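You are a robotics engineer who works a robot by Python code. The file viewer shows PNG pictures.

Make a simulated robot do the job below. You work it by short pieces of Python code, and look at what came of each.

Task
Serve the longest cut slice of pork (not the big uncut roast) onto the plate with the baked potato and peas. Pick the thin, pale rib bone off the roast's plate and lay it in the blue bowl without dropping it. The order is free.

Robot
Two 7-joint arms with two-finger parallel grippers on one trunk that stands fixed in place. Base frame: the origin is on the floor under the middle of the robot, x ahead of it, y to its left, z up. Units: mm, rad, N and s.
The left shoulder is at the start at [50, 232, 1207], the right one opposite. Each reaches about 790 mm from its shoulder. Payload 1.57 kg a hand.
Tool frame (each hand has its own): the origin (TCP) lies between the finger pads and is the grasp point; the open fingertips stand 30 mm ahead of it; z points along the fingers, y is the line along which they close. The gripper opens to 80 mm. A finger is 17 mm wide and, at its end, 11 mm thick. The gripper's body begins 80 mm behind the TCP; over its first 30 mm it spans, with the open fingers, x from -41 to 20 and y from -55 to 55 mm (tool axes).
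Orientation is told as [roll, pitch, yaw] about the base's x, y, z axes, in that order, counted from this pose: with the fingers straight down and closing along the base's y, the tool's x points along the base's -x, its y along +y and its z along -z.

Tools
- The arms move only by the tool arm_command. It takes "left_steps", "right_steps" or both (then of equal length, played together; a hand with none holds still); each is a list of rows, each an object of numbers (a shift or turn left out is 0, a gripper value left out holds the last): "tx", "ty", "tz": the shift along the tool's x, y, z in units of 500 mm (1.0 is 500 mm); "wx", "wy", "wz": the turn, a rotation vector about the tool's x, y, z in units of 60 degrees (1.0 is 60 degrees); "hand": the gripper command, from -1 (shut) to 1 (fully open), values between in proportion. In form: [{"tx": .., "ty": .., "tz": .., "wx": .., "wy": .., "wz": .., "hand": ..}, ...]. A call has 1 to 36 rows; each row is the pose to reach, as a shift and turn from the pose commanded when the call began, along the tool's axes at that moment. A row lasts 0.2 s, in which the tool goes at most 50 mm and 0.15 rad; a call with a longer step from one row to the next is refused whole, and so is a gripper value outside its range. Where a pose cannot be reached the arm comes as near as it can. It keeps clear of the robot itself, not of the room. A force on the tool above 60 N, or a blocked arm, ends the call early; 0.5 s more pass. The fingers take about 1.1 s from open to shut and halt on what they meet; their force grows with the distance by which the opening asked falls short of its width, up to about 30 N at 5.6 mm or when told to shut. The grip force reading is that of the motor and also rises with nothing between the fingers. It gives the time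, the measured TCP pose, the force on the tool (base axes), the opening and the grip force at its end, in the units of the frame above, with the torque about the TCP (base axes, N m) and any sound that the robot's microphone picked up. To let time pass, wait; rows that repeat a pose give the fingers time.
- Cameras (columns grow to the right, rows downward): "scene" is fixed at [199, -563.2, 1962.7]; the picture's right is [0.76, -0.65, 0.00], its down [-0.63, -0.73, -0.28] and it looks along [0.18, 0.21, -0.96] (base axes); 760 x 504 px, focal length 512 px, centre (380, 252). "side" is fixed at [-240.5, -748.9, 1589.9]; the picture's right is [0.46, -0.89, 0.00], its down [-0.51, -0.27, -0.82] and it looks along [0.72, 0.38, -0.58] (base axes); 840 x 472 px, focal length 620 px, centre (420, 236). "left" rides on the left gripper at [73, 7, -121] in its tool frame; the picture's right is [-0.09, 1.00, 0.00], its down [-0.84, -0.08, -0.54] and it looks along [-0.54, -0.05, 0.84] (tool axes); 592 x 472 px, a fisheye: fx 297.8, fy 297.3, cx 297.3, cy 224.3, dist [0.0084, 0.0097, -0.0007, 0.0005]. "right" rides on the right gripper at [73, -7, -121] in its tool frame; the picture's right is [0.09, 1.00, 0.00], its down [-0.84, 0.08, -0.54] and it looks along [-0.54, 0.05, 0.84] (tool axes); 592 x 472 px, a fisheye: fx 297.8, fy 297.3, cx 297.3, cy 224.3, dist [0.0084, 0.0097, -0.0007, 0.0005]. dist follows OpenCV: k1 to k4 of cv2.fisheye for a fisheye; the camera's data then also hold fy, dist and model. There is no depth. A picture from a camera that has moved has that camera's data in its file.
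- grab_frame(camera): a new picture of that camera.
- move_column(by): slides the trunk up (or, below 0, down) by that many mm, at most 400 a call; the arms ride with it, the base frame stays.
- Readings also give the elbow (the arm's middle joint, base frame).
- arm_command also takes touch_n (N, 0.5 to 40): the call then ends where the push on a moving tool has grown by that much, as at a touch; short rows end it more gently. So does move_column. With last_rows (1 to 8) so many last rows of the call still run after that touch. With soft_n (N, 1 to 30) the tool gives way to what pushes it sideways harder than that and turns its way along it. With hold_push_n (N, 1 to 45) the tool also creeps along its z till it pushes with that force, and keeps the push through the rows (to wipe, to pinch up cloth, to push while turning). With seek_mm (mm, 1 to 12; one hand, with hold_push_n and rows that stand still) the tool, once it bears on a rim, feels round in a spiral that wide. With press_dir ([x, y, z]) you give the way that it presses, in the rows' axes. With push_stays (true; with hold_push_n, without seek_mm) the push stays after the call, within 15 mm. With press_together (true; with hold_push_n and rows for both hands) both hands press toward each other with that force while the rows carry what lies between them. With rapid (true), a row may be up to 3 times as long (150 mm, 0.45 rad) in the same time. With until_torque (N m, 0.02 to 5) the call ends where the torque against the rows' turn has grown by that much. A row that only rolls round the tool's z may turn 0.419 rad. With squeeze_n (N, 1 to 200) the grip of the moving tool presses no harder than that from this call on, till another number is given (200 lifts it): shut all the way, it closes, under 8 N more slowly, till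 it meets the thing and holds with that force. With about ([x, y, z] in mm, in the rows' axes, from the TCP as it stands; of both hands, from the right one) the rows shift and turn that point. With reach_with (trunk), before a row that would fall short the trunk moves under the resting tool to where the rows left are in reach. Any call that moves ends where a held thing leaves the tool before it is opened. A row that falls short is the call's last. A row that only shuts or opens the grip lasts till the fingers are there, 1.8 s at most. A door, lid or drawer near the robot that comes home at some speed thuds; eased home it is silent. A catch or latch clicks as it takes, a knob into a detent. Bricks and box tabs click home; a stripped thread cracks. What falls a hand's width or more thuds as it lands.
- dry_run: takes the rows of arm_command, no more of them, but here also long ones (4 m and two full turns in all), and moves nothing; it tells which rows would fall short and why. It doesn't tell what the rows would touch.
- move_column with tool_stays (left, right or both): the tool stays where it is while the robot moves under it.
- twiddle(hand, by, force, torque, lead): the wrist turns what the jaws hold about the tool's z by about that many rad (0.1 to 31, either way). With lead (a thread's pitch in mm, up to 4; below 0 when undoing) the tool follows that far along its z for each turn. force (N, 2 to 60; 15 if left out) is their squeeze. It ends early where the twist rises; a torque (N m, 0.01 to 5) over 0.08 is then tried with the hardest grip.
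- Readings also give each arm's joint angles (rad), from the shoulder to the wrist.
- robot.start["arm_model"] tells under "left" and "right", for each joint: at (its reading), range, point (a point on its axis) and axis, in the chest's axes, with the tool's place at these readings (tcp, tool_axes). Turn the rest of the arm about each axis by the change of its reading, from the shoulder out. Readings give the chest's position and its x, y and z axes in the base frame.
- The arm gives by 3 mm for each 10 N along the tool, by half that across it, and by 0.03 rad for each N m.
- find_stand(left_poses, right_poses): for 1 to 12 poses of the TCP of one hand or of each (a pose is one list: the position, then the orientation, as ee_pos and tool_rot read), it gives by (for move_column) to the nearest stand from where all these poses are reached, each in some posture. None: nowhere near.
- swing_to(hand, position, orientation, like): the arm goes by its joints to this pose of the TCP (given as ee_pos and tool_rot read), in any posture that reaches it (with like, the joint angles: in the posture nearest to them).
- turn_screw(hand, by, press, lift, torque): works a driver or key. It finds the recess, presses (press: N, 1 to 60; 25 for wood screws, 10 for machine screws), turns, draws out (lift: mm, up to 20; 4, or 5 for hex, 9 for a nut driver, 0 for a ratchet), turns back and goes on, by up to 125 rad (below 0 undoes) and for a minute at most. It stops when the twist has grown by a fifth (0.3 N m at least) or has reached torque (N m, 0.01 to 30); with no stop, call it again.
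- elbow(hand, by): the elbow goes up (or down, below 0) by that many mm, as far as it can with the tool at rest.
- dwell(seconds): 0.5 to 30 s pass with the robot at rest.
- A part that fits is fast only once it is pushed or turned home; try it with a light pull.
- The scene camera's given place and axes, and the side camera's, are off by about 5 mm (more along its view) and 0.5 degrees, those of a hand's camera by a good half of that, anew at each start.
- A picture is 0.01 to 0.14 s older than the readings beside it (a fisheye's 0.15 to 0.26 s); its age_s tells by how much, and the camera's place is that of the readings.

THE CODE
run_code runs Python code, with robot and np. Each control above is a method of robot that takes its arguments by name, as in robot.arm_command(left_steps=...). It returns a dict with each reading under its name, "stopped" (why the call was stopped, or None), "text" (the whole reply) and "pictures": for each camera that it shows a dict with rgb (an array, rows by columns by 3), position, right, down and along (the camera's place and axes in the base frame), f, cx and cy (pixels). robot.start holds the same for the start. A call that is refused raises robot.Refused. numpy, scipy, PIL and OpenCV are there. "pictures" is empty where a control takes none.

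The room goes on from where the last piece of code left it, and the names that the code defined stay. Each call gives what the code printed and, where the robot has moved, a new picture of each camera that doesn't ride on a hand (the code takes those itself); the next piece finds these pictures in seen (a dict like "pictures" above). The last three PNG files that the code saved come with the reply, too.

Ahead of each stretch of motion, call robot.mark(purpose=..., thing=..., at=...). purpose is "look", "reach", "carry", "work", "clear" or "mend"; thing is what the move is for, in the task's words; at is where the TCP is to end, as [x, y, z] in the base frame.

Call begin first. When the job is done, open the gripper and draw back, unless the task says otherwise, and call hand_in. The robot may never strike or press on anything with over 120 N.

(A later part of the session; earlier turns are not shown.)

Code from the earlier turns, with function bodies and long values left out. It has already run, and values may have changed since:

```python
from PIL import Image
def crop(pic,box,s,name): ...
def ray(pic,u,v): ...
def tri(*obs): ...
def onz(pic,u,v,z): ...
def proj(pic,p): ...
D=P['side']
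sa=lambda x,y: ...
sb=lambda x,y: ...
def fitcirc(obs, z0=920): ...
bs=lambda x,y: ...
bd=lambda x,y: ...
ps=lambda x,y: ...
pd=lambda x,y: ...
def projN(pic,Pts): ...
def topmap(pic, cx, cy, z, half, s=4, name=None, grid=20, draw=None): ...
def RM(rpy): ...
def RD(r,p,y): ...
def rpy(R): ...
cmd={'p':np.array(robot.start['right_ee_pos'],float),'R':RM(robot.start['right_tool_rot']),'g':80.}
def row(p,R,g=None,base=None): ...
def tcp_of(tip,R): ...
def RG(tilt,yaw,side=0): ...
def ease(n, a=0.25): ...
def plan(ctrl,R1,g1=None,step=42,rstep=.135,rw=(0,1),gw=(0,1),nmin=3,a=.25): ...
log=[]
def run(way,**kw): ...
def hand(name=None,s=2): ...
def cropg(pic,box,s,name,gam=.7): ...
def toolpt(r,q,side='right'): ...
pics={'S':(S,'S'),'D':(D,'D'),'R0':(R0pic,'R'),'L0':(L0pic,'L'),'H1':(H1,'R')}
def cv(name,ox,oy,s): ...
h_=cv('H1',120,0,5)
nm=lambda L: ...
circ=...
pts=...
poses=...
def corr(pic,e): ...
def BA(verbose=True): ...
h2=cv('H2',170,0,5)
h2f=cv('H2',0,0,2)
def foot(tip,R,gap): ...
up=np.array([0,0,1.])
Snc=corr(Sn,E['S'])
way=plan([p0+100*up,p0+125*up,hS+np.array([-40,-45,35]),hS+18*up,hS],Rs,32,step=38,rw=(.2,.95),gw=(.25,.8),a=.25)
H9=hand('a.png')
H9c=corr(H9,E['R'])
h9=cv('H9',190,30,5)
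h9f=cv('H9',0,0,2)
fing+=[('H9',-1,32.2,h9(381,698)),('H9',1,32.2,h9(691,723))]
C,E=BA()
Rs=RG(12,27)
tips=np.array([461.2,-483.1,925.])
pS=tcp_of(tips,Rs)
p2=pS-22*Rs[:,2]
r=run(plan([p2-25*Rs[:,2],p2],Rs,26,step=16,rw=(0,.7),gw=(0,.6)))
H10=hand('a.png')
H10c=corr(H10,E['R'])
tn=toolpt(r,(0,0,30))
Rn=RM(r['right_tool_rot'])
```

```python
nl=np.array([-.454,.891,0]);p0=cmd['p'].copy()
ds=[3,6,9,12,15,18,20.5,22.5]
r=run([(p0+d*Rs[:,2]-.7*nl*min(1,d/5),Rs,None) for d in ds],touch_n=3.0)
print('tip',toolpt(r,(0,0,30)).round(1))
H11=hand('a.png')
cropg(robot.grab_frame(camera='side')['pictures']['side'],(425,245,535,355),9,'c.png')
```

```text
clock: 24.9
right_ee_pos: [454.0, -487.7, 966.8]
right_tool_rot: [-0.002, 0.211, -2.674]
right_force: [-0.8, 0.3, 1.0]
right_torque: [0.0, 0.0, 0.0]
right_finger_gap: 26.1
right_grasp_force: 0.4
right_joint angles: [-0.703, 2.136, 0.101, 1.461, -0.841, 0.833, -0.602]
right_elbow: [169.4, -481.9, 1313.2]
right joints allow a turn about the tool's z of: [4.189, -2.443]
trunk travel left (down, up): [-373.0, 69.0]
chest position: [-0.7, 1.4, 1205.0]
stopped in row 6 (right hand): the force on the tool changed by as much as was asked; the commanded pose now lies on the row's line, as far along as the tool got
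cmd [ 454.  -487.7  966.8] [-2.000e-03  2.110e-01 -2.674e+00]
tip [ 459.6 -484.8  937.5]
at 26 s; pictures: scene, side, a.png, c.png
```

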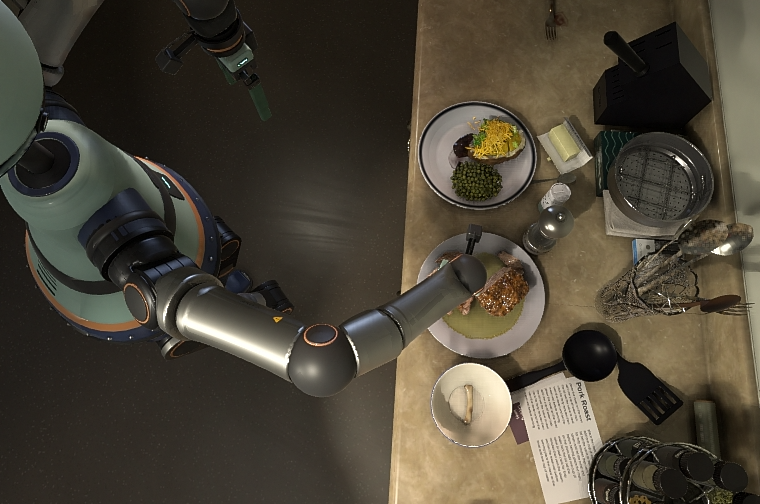

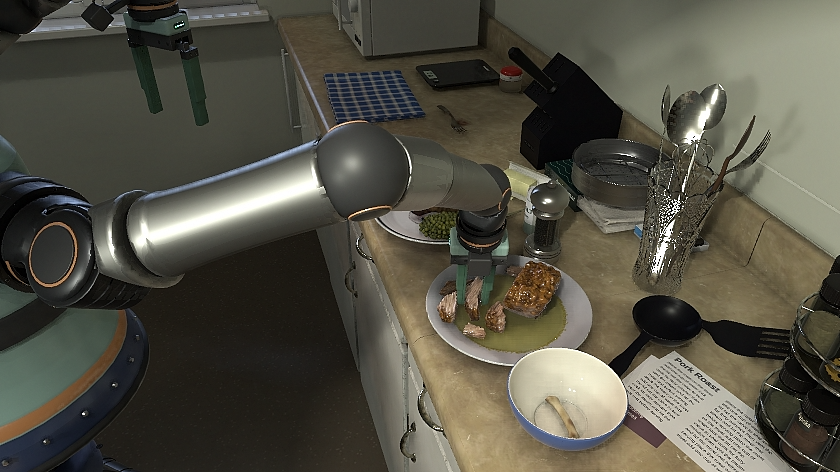

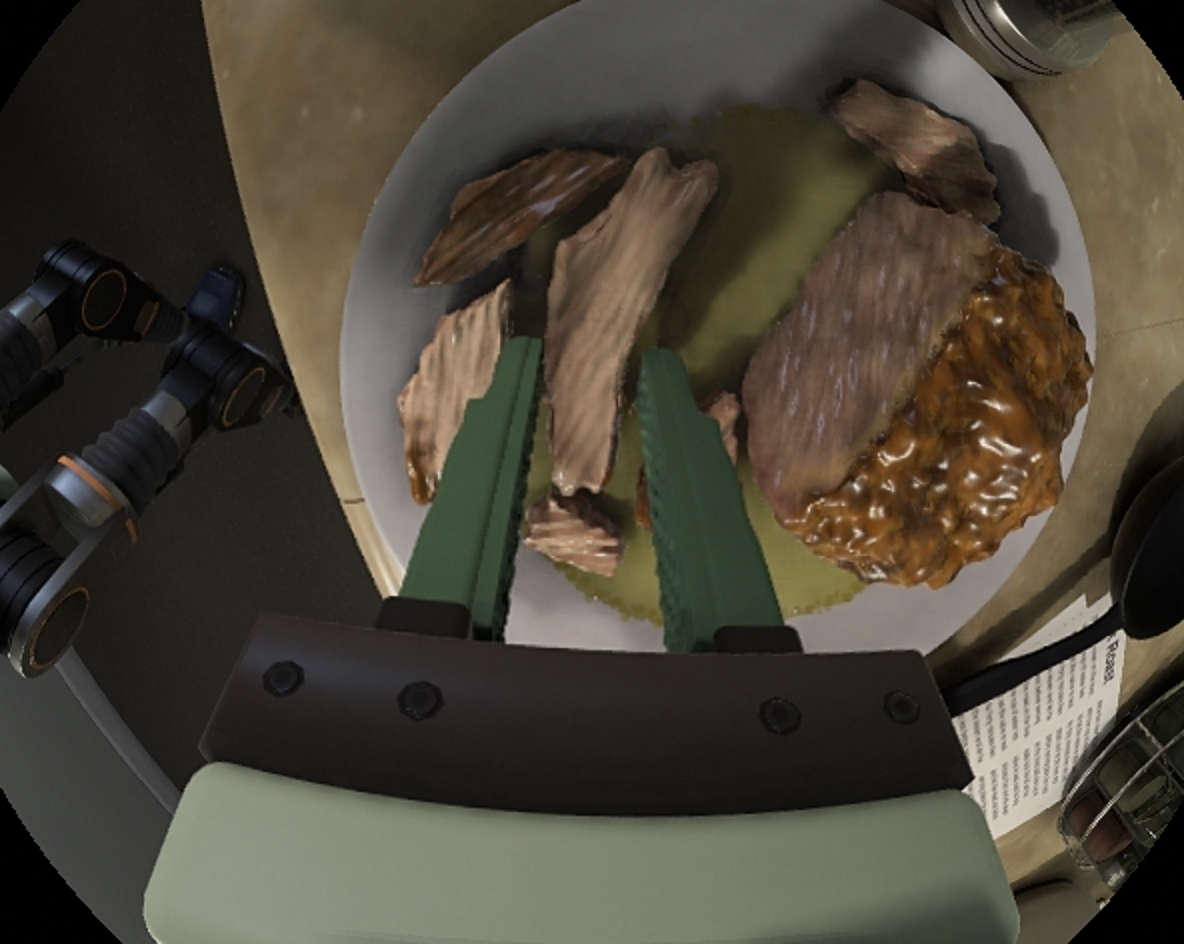

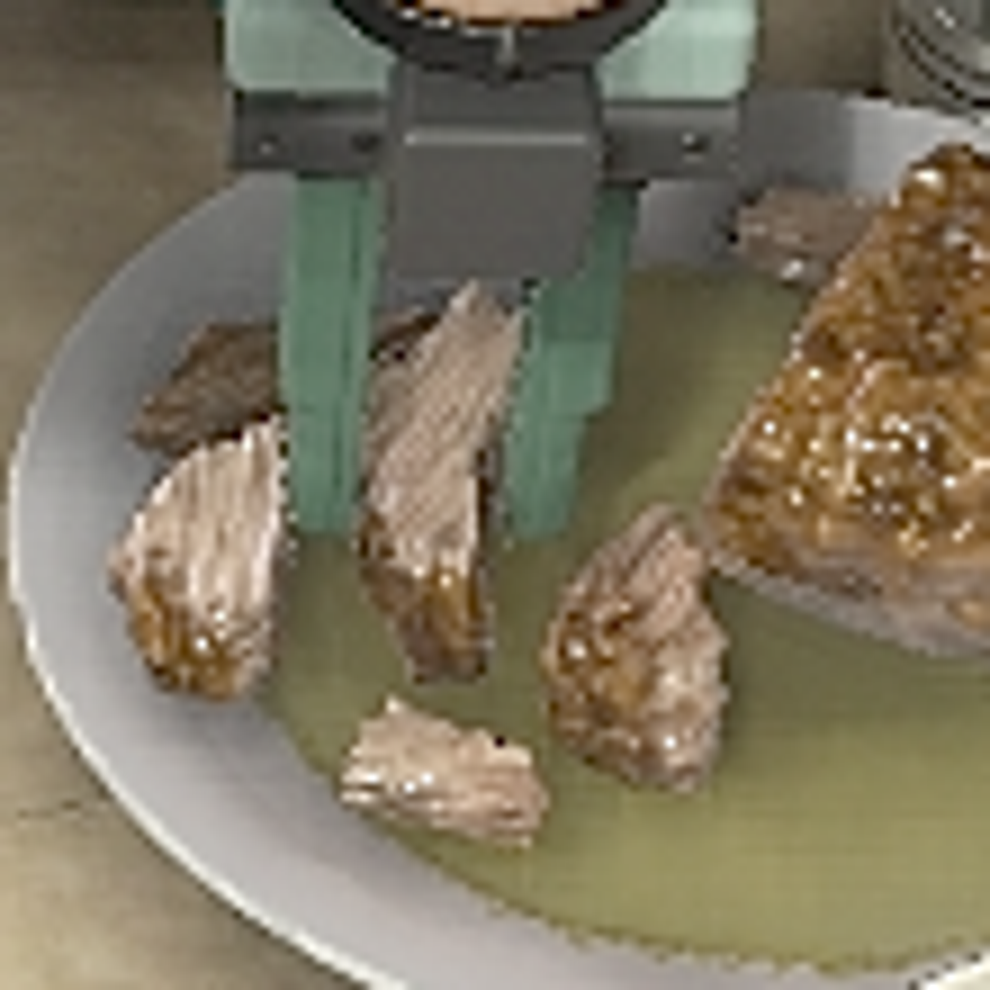

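```python
H11c=corr(H11,E['R']);tn=toolpt(r,(0,0,30));Rn=RM(r['right_tool_rot'])
topmap(H11c,462,-491,937,55,9,'b.png',grid=5,draw=foot(tn,Rn,26))
cropg(H11,(230,120,390,290),6,'a.png')
D11=robot.grab_frame(camera='side')['pictures']['side']
a=np.hstack([np.array(Image.fromarray(p['rgb']).crop((455,275,525,345)).resize((700,700),Image.BICUBIC)) for p in (D,D11)]);Image.fromarray(a).save('c.png')
print(log[-1]['text'])
```

```text
clock: 24.9
left_ee_pos: [344.2, -50.1, 1233.7]
left_tool_rot: [0.0, 0.0, 0.0]
left_force: [0.2, -0.2, -0.3]
left_torque: [0.01, 0.0, 0.02]
left_finger_gap: 80.0
left_grasp_force: 0.1
left_joint angles: [2.032, 0.003, -1.285, 1.379, 1.995, -1.911, 1.517]
left_elbow: [309.5, 211.3, 1341.0]
right_ee_pos: [454.0, -487.7, 966.8]
right_tool_rot: [-0.002, 0.211, -2.674]
right_force: [-0.8, 0.3, 1.0]
right_torque: [0.0, 0.0, 0.0]
right_finger_gap: 26.1
right_grasp_force: 0.4
right_joint angles: [-0.703, 2.136, 0.101, 1.461, -0.841, 0.833, -0.602]
right_elbow: [169.4, -481.9, 1313.2]
right joints allow a turn about the tool's z of: [4.189, -2.443]
trunk travel left (down, up): [-373.0, 69.0]
chest position: [-0.7, 1.4, 1205.0]
chest axes: [[1.0, 0.0, 0.0001], [0.0, 1.0, -0.0002], [-0.0001, 0.0002, 1.0]]
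stopped in row 6 (right hand): the force on the tool changed by as much as was asked; the commanded pose now lies on the row's line, as far along as the tool got
at 27 s; pictures: b.png, a.png, c.png
```

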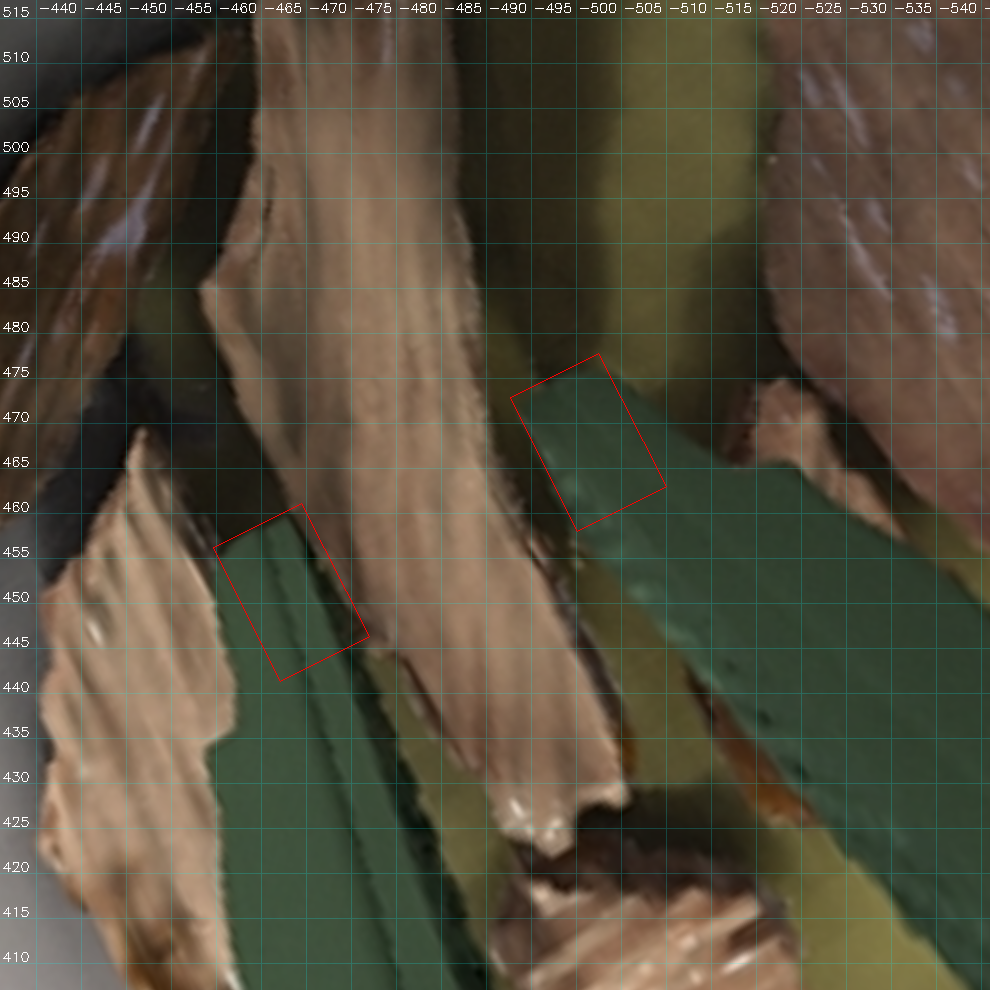

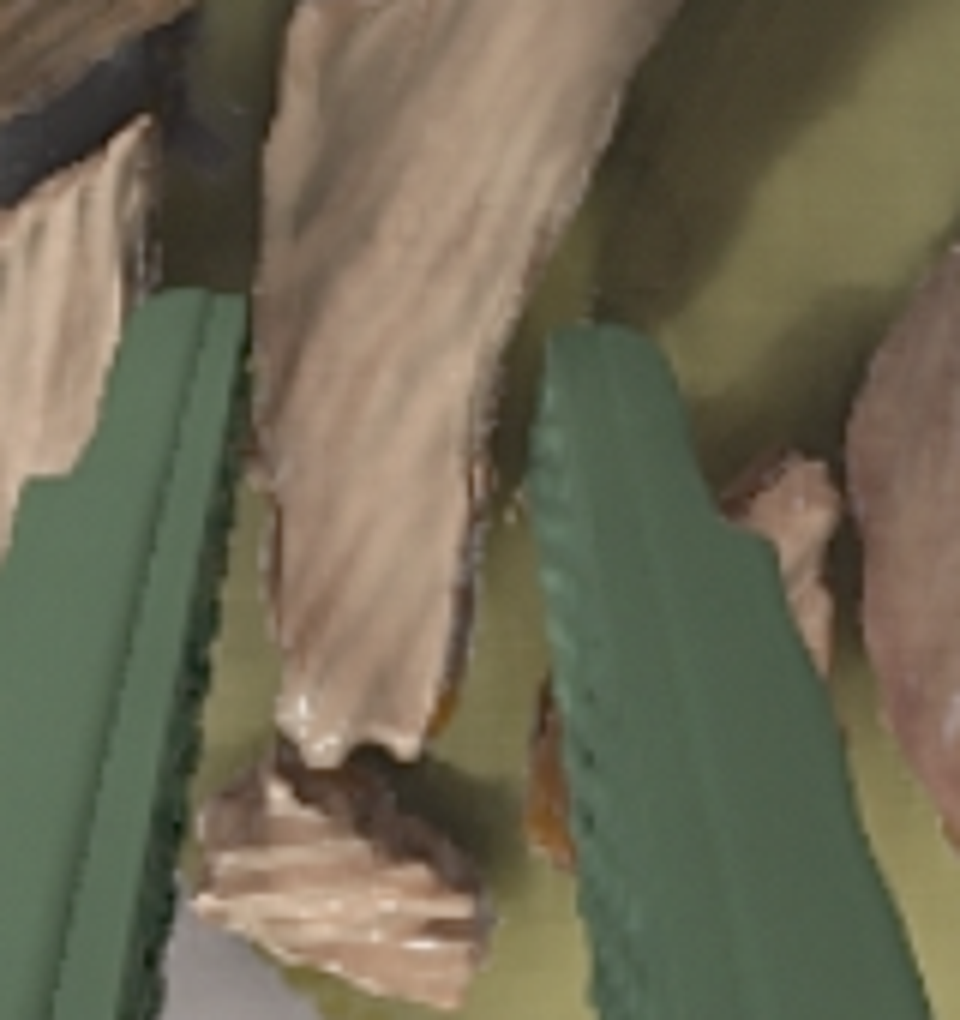

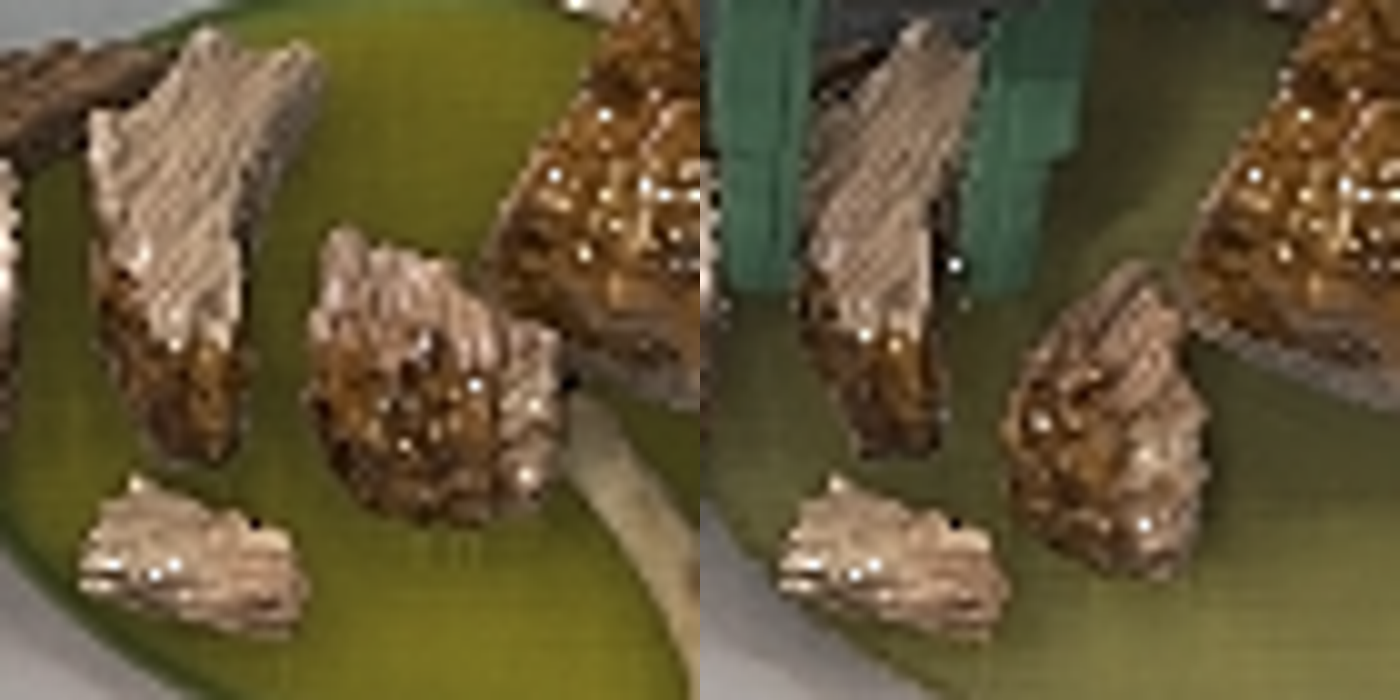

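```python
al=np.array([.891,.454,0]);c0=np.array([458,-484.5,0])
tipn=c0-3.5*al+0.1*nl+np.array([0,0,941.5]);pn_=tcp_of(tipn,Rs)
robot.mark(purpose='mend',thing='longest cut slice of pork',at=[float(x) for x in tcp_of(tipn-15.5*up,Rs)])
p0=cmd['p'].copy()
r=run([(p0+3*up,Rs,None),((p0+pn_)/2+2*up,Rs,None),(pn_,Rs,None)])
H12=hand();H12c=corr(H12,E['R']);tn=toolpt(r,(0,0,30));Rn=RM(r['right_tool_rot'])
print('tip',tn.round(1),'a',((tn-c0)@al).round(1),'n',((tn-c0)@nl).round(1))
topmap(H12c,462,-491,937,55,9,'b.png',grid=5,draw=foot(tn,Rn,26))
cropg(H12,(230,120,390,290),6,'a.png')
cropg(robot.grab_frame(camera='side')['pictures']['side'],(425,245,535,355),9,'c.png')
```

```text
clock: 27.7
right_ee_pos: [449.5, -488.7, 970.6]
right_tool_rot: [-0.002, 0.211, -2.674]
right_force: [-0.1, -0.8, 0.7]
right_torque: [-0.03, 0.02, -0.02]
right_finger_gap: 25.8
right_grasp_force: 0.1
right_joint angles: [-0.663, 2.129, 0.073, 1.484, -0.853, 0.838, -0.592]
right_elbow: [163.3, -481.6, 1314.5]
right joints allow a turn about the tool's z of: [4.189, -2.443]
trunk travel left (down, up): [-373.0, 69.0]
chest position: [-0.6, 1.3, 1205.0]
cmd [ 449.3 -488.8  970.8] [ 0.     0.209 -2.67 ]
tip [ 455.1 -485.8  941.3] a -3.2 n 0.2
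at 28 s; pictures: scene, side, b.png, a.png, c.png
```

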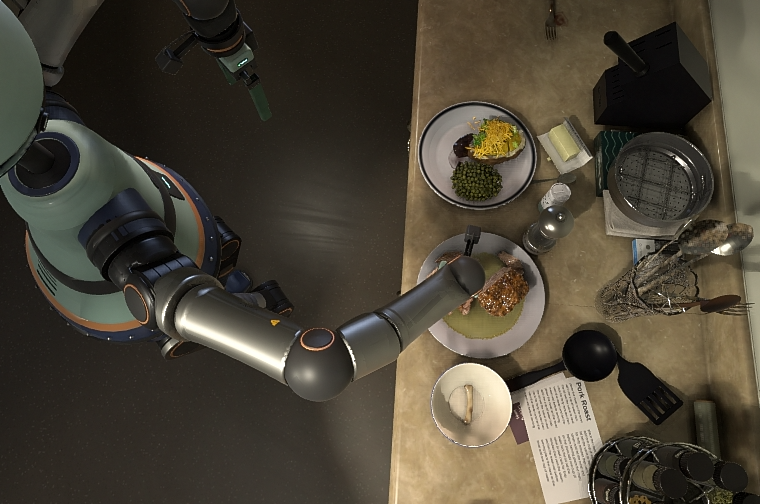

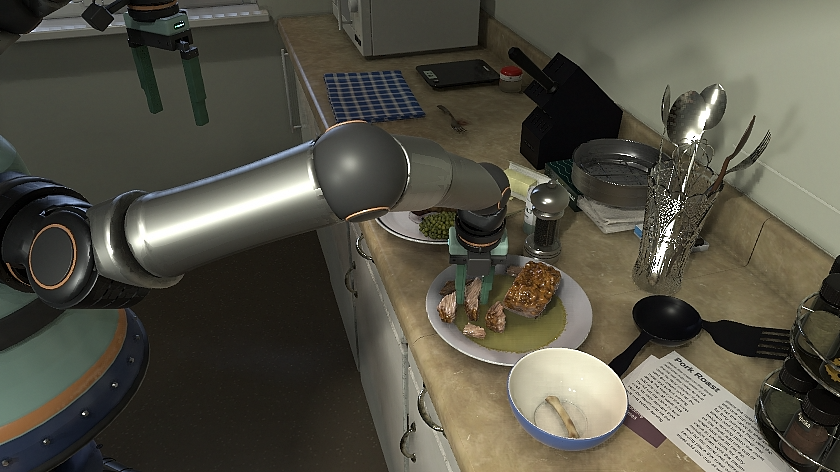

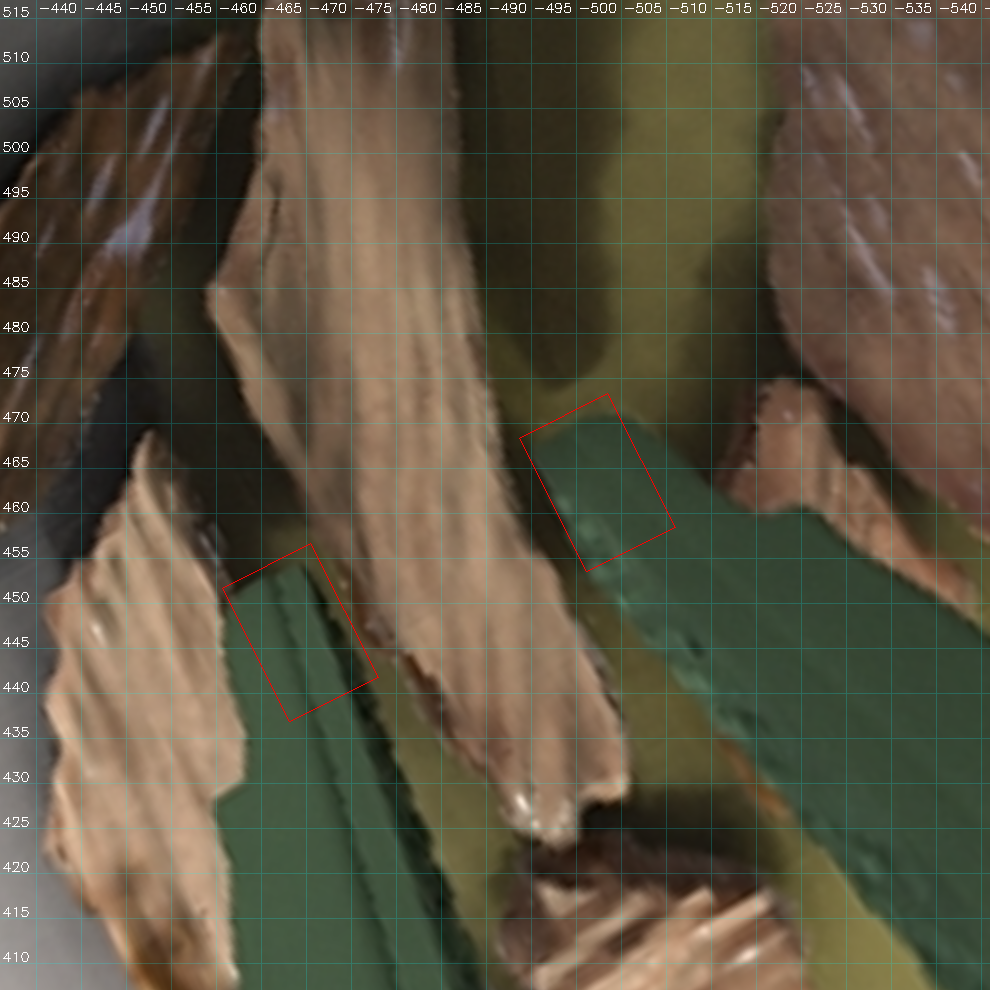

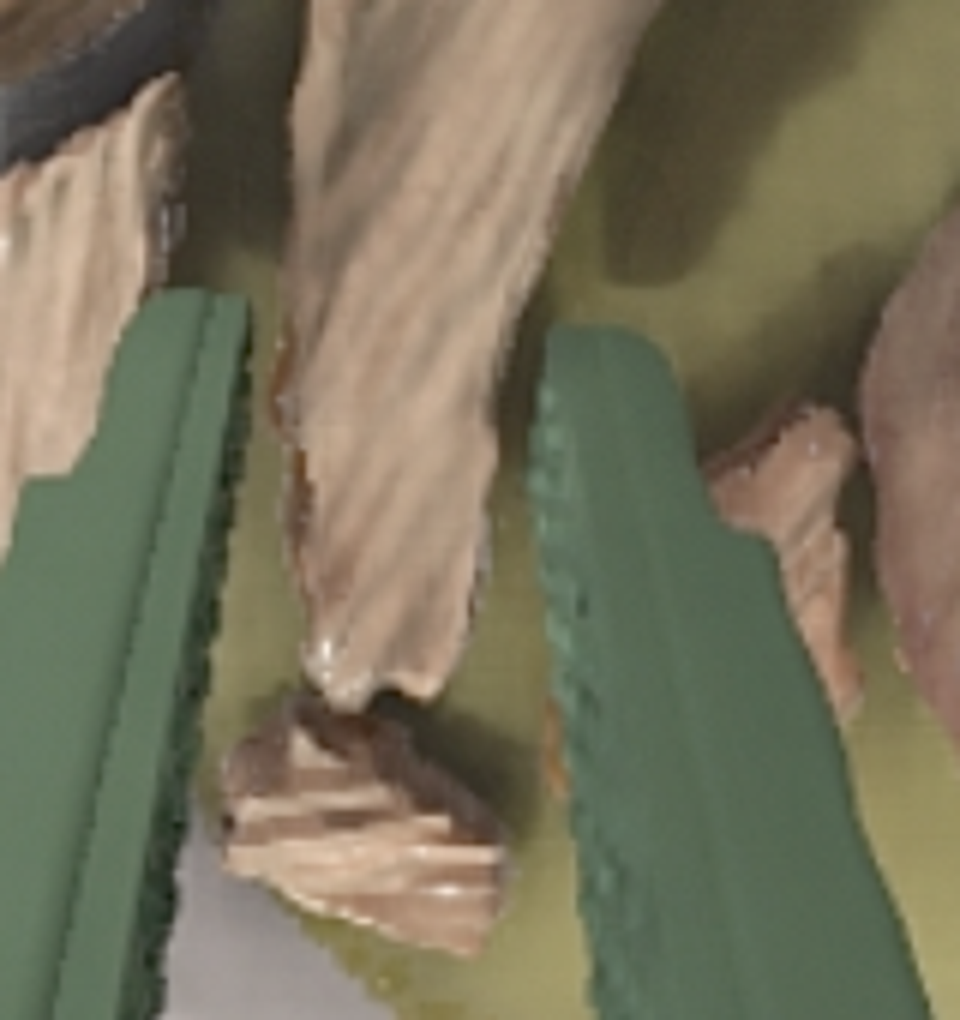

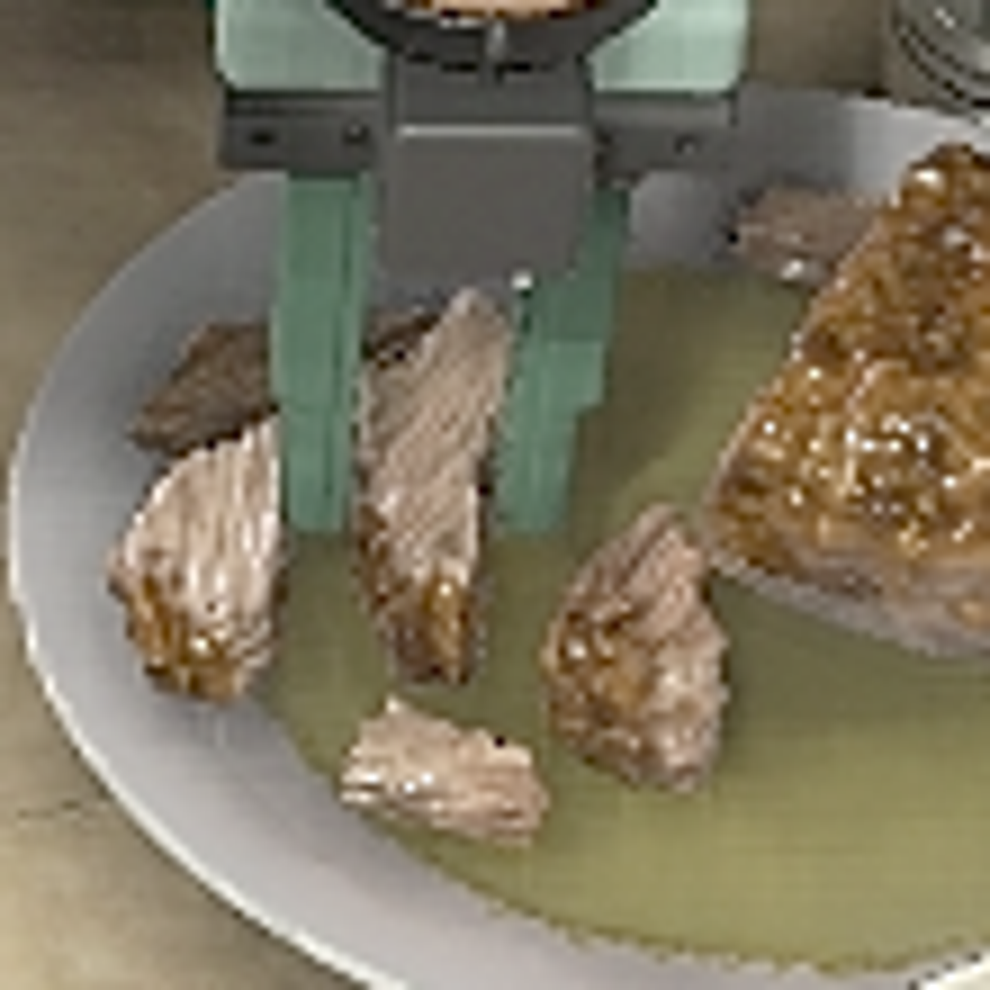

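```python
p0=cmd['p'].copy()
ds=np.arange(1.5,15.6,1.4)
r=run([(p0-d*up,Rs,None) for d in ds],touch_n=1.8)
H13=hand();H13c=corr(H13,E['R']);tn=toolpt(r,(0,0,30));Rn=RM(r['right_tool_rot'])
print('tip',tn.round(1),'a',((tn-c0)@al).round(1),'n',((tn-c0)@nl).round(1))
cropg(H13,(190,70,410,300),4,'a.png')
cropg(robot.grab_frame(camera='side')['pictures']['side'],(425,245,535,355),9,'c.png')
```

```text
clock: 29.1
right_ee_pos: [447.9, -488.8, 967.5]
right_tool_rot: [-0.002, 0.211, -2.674]
right_force: [0.1, 0.0, 0.7]
right_torque: [0.0, 0.01, 0.01]
right_finger_gap: 25.8
right_grasp_force: 0.1
right_joint angles: [-0.665, 2.124, 0.072, 1.485, -0.855, 0.833, -0.593]
right_elbow: [160.5, -483.2, 1315.5]
right joints allow a turn about the tool's z of: [4.189, -2.443]
trunk travel left (down, up): [-373.0, 70.0]
chest position: [-0.6, 1.2, 1205.0]
stopped in row 3 (right hand): the force on the tool changed by as much as was asked; the commanded pose now lies on the row's line, as far along as the tool got
cmd [ 447.9 -488.8  967.5] [-2.000e-03  2.110e-01 -2.674e+00]
tip [ 453.5 -485.9  938.2] a -4.7 n 0.8
at 29 s; pictures: scene, side, a.png, c.png
```

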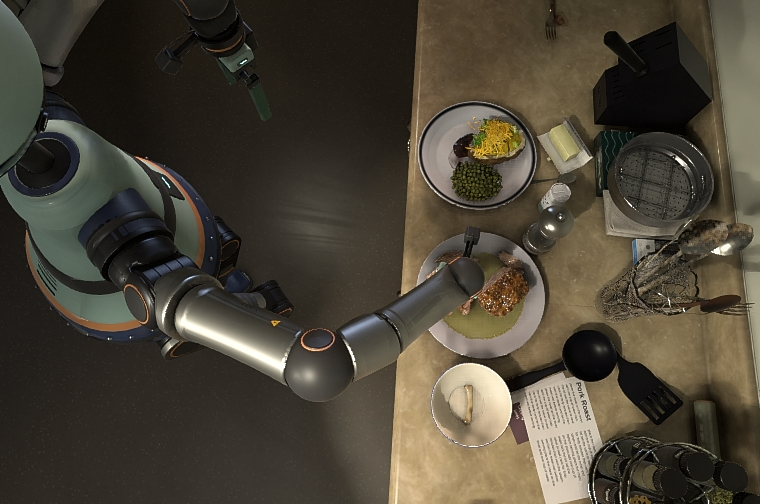

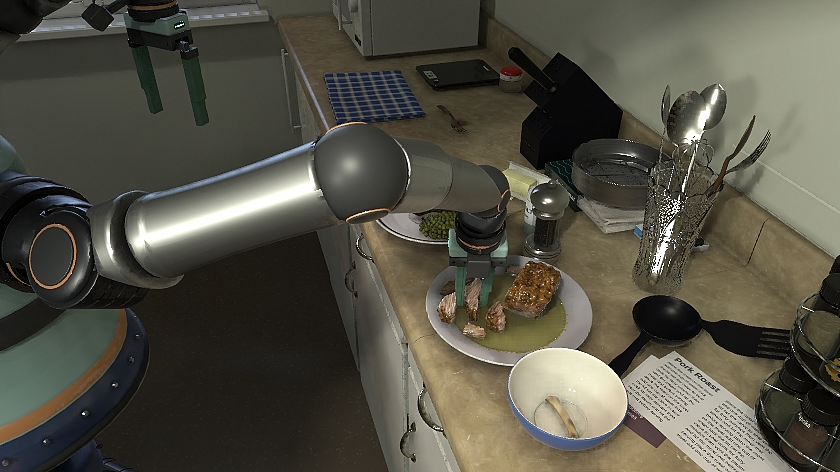

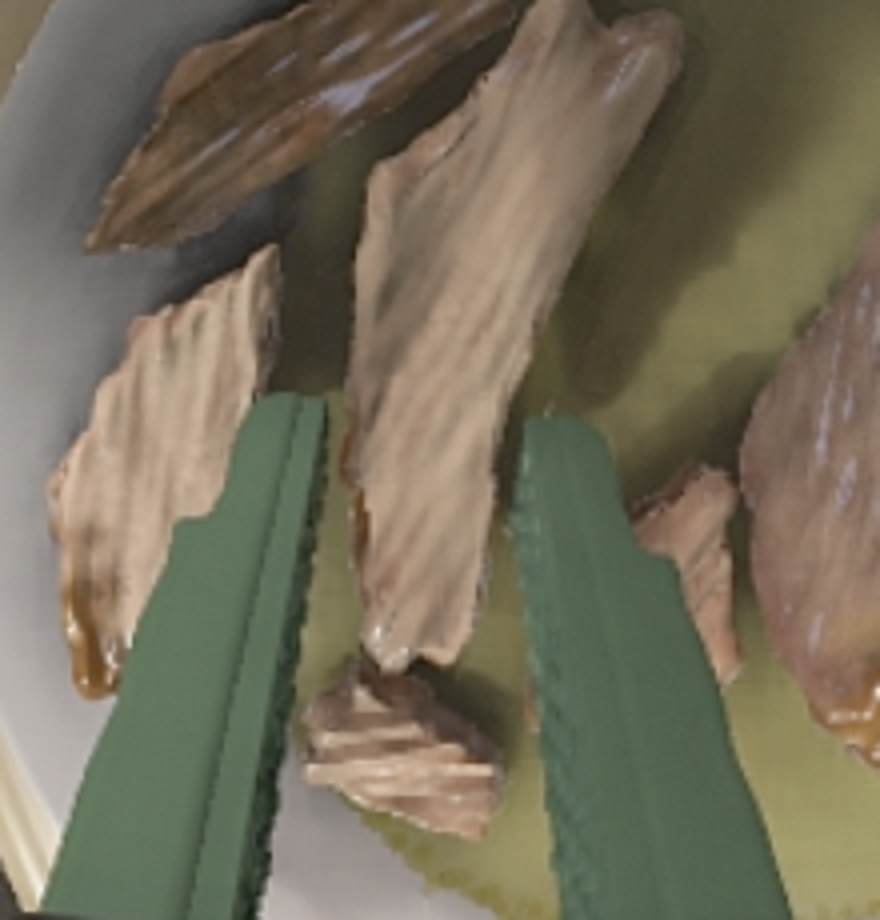

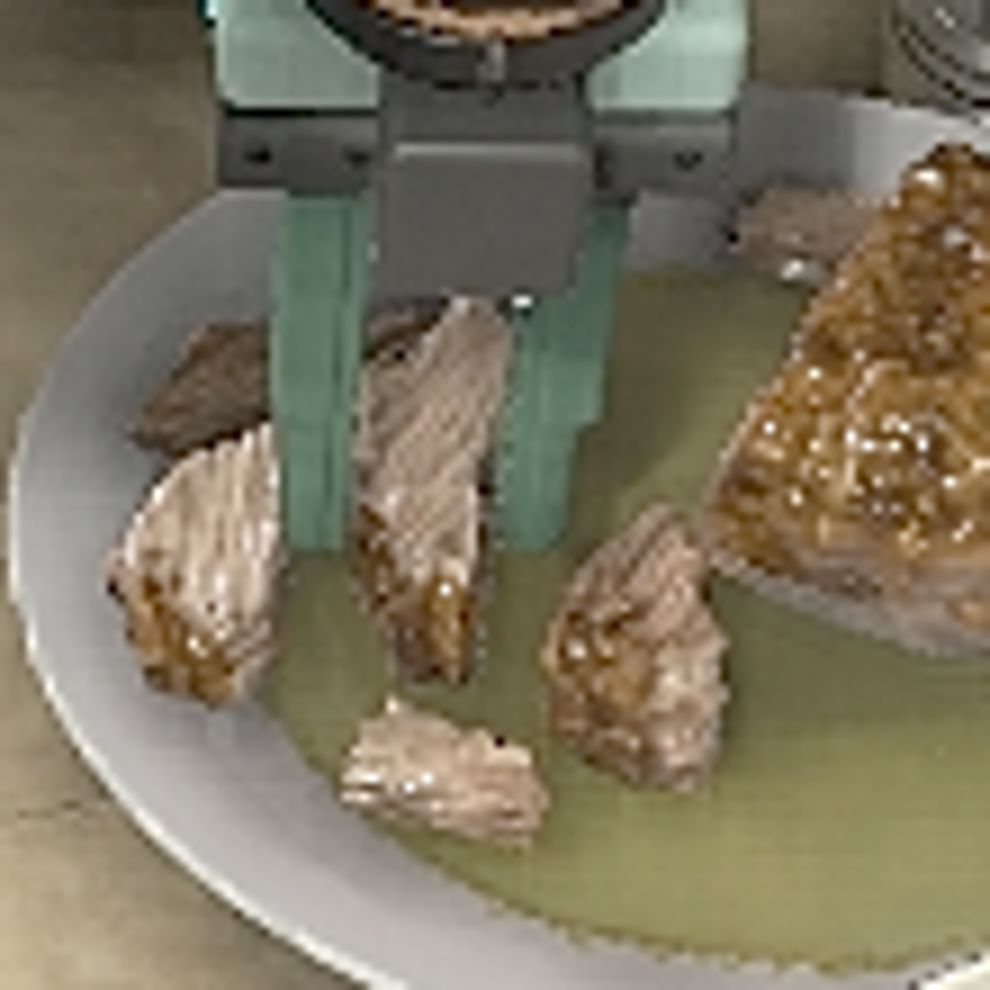

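```python
p0=cmd['p'].copy();Rc=cmd['R'];zt=Rc[:,2]
p1=p0+0.8*up-1.4*nl
way=[(p0+0.8*up-.6*nl,Rc,None),(p1,Rc,None)]+[(p1+d*zt,Rc,None) for d in np.arange(1.0,13.1,1.2)]
r=run(way,touch_n=1.8)
H14=hand();tn=toolpt(r,(0,0,30));Rn=RM(r['right_tool_rot'])
print('tip',tn.round(1),'a',((tn-c0)@al).round(1),'n',((tn-c0)@nl).round(1))
cropg(H14,(190,70,410,300),4,'a.png')
cropg(robot.grab_frame(camera='side')['pictures']['side'],(425,245,535,355),9,'c.png')
```

```text
clock: 32.5
right_ee_pos: [451.2, -489.5, 955.4]
right_tool_rot: [-0.002, 0.211, -2.674]
right_force: [0.0, -0.4, -0.4]
right_torque: [0.01, -0.01, -0.02]
right_finger_gap: 25.7
right_grasp_force: 0.1
right_joint angles: [-0.724, 2.126, 0.099, 1.464, -0.848, 0.81, -0.606]
right_elbow: [171.7, -480.9, 1310.9]
right joints allow a turn about the tool's z of: [4.189, -2.443]
trunk travel left (down, up): [-373.0, 70.0]
chest position: [-0.6, 1.2, 1205.0]
cmd [ 451.  -488.8  955.6] [-2.000e-03  2.110e-01 -2.674e+00]
tip [ 456.8 -486.6  926.1] a -2.0 n -1.3
at 33 s; pictures: scene, side, a.png, c.png
```

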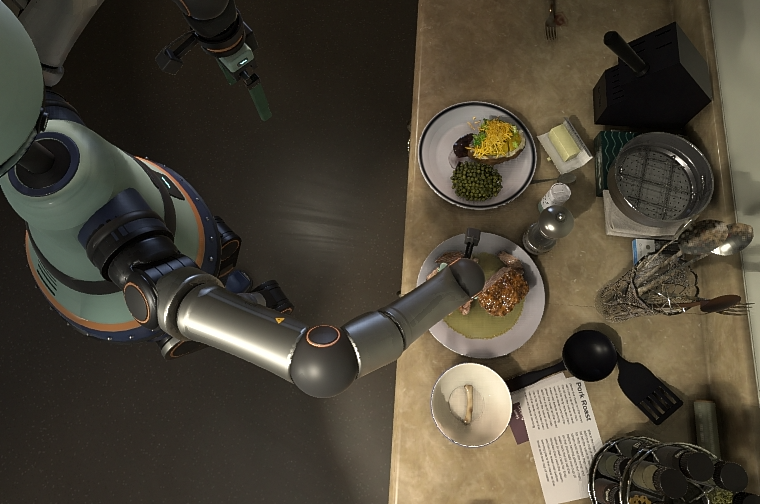

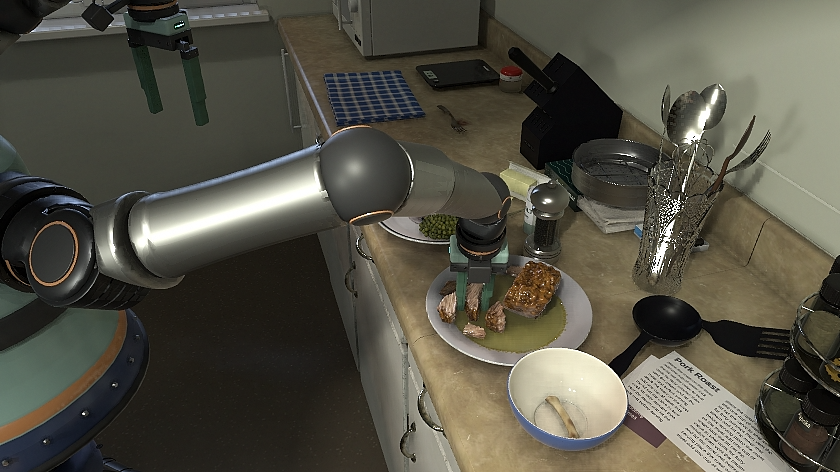

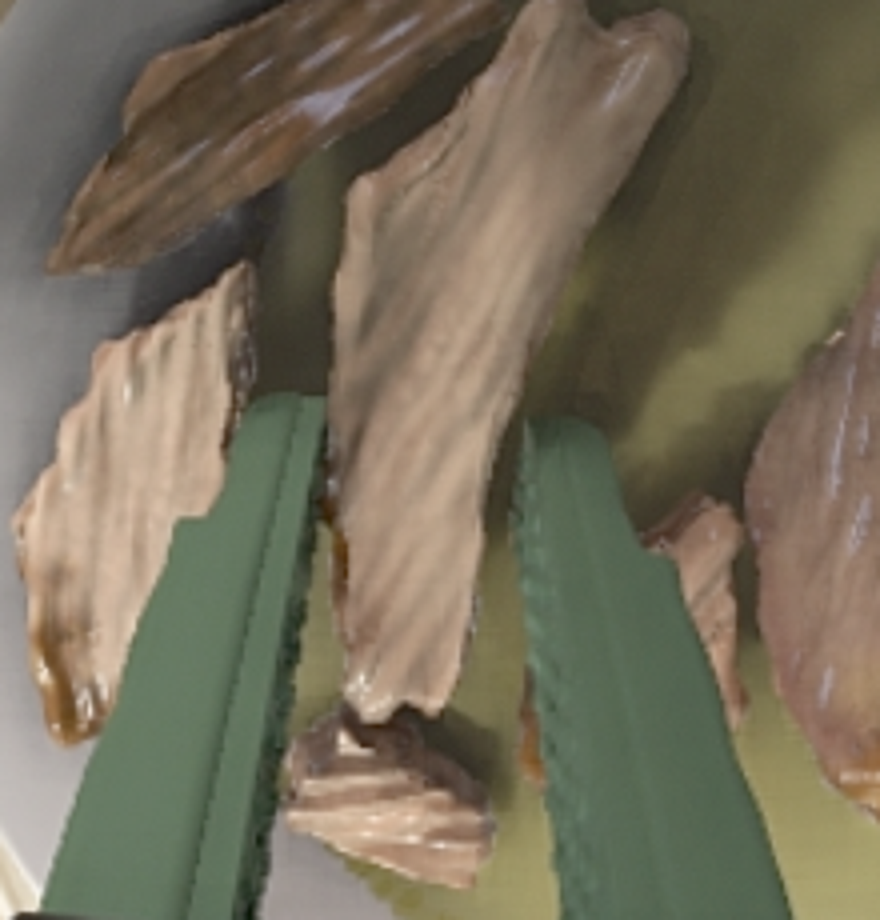

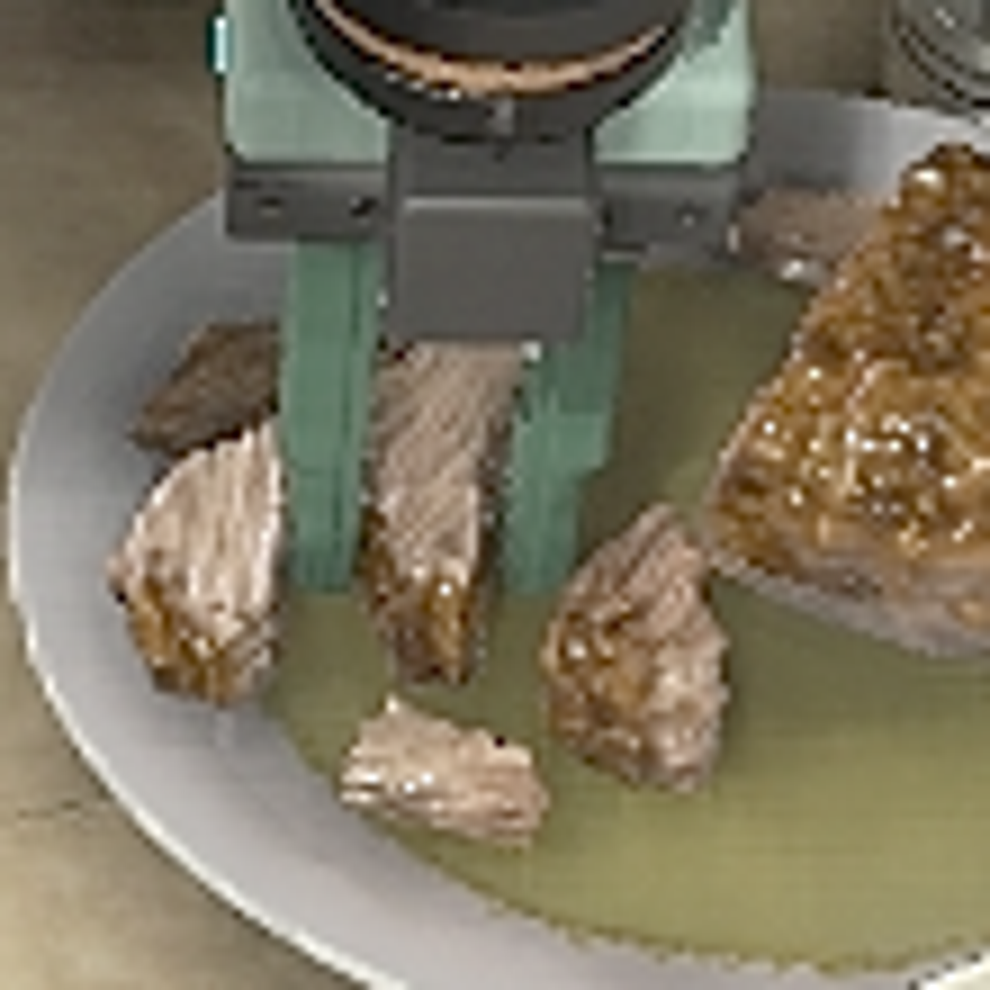

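```python
robot.mark(purpose='reach',thing='longest cut slice of pork',at=[float(x) for x in cmd['p']])
r=run([(cmd['p'],cmd['R'],0.)],squeeze_n=10)
H15=hand();cropg(H15,(190,70,410,300),4,'a.png')
```

```text
clock: 34.6
right_ee_pos: [451.1, -489.4, 955.8]
right_tool_rot: [-0.002, 0.211, -2.673]
right_force: [-0.3, 0.2, 0.3]
right_mean force: [-0.07, 0.07, 0.19]
right_torque: [0.0, 0.01, 0.03]
right_finger_gap: 19.2
right_grasp_force: 8.0
right_joint angles: [-0.723, 2.126, 0.098, 1.464, -0.848, 0.81, -0.606]
right_elbow: [171.7, -480.9, 1310.9]
right joints allow a turn about the tool's z of: [4.189, -2.443]
trunk travel left (down, up): [-373.0, 70.0]
chest position: [-0.6, 1.2, 1205.0]
cmd [ 451.  -488.8  955.6] [-2.000e-03  2.110e-01 -2.674e+00]
at 35 s; pictures: scene, side, a.png
```

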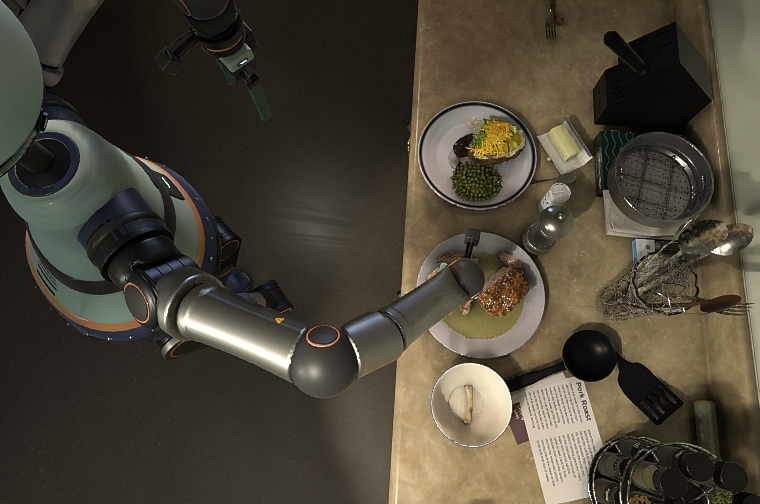

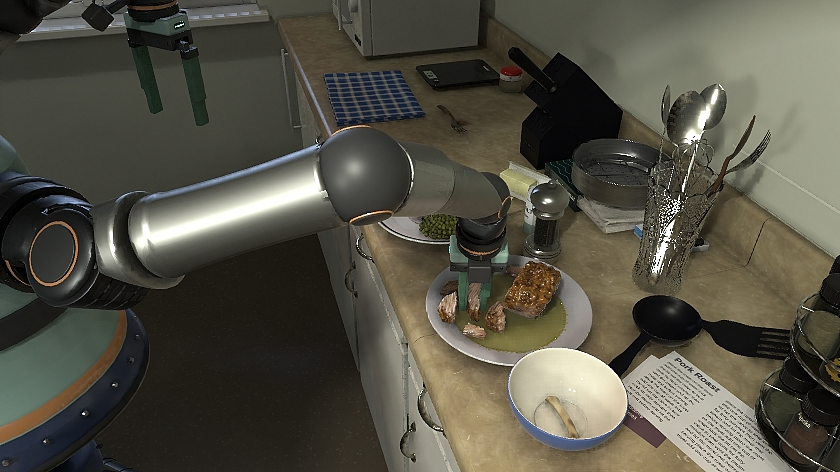

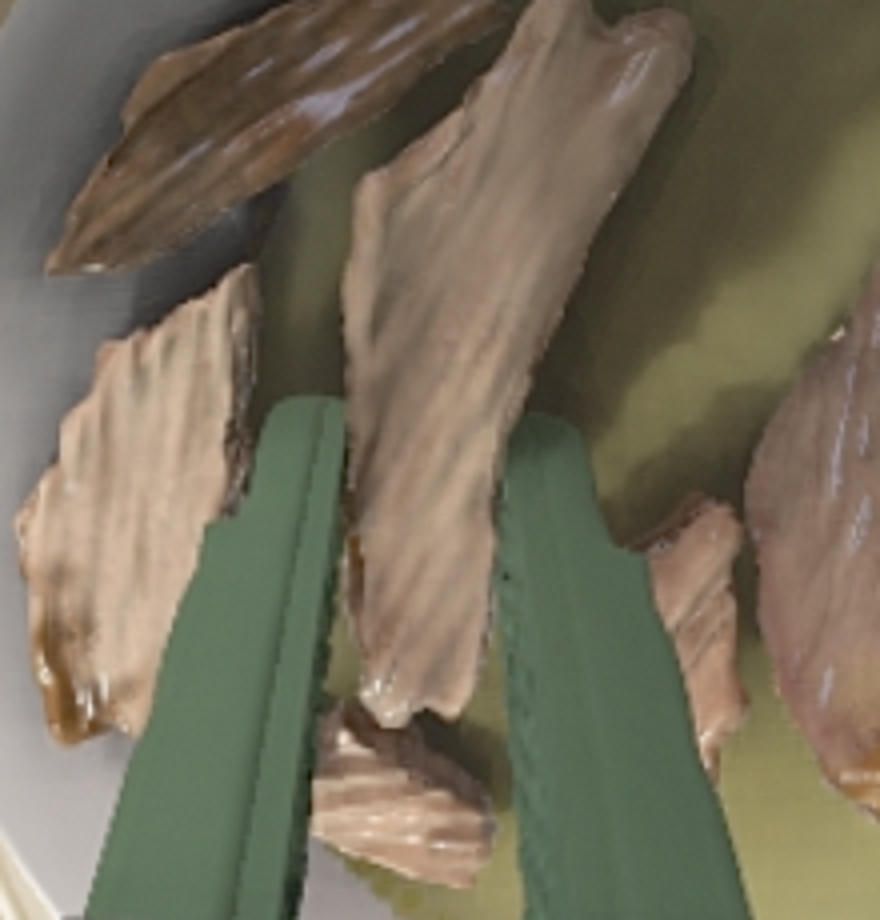

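```python
tipg=toolpt(r,(0,0,30));Rg=RM(r['right_tool_rot'])
outl=np.array([(520,-467),(526,-482),(518,-486),(490,-489),(463,-494.5),(440,-506),(430,-505),(426,-498),(440,-485),(464,-470),(484,-460),(497,-465)],float)
outl_t=[Rg.T@(np.r_[p,930]-tipg) for p in outl]
Rp=RG(12,37);tipp=np.array([636.,-252.,928.])
p0=cmd['p'].copy()
robot.mark(purpose='carry',thing='longest cut slice of pork',at=[float(x) for x in tcp_of(tipp,Rp)])
r=run(plan([p0+25*up,p0+50*up+5*al],Rs,None,step=14,a=.35))
H16=hand('a.png');poses['H16']=(np.array(r['right_ee_pos']),RM(r['right_tool_rot']))
topmap(Snc,690,-300,923,140,3.5,'b.png',grid=20,draw=[[tipp+Rp@q for q in outl_t]]+foot(tipp,Rp,30))
cropg(robot.grab_frame(camera='side')['pictures']['side'],(425,235,545,355),8,'c.png')
```

```text
clock: 36.3
right_ee_pos: [456.0, -485.5, 1005.6]
right_tool_rot: [0.003, 0.205, -2.663]
right_force: [0.6, 0.1, -0.6]
right_torque: [-0.01, -0.02, 0.03]
right_finger_gap: 18.8
right_grasp_force: 7.9
right_joint angles: [-0.599, 2.161, 0.084, 1.464, -0.836, 0.927, -0.592]
right_elbow: [157.8, -475.4, 1328.6]
right joints allow a turn about the tool's z of: [4.014, -2.443]
trunk travel left (down, up): [-373.0, 70.0]
chest position: [-0.5, 1.2, 1205.0]
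cmd [ 455.4 -486.5 1005.6] [ 0.     0.209 -2.67 ]
at 38 s; pictures: scene, side, a.png, b.png, c.png
```

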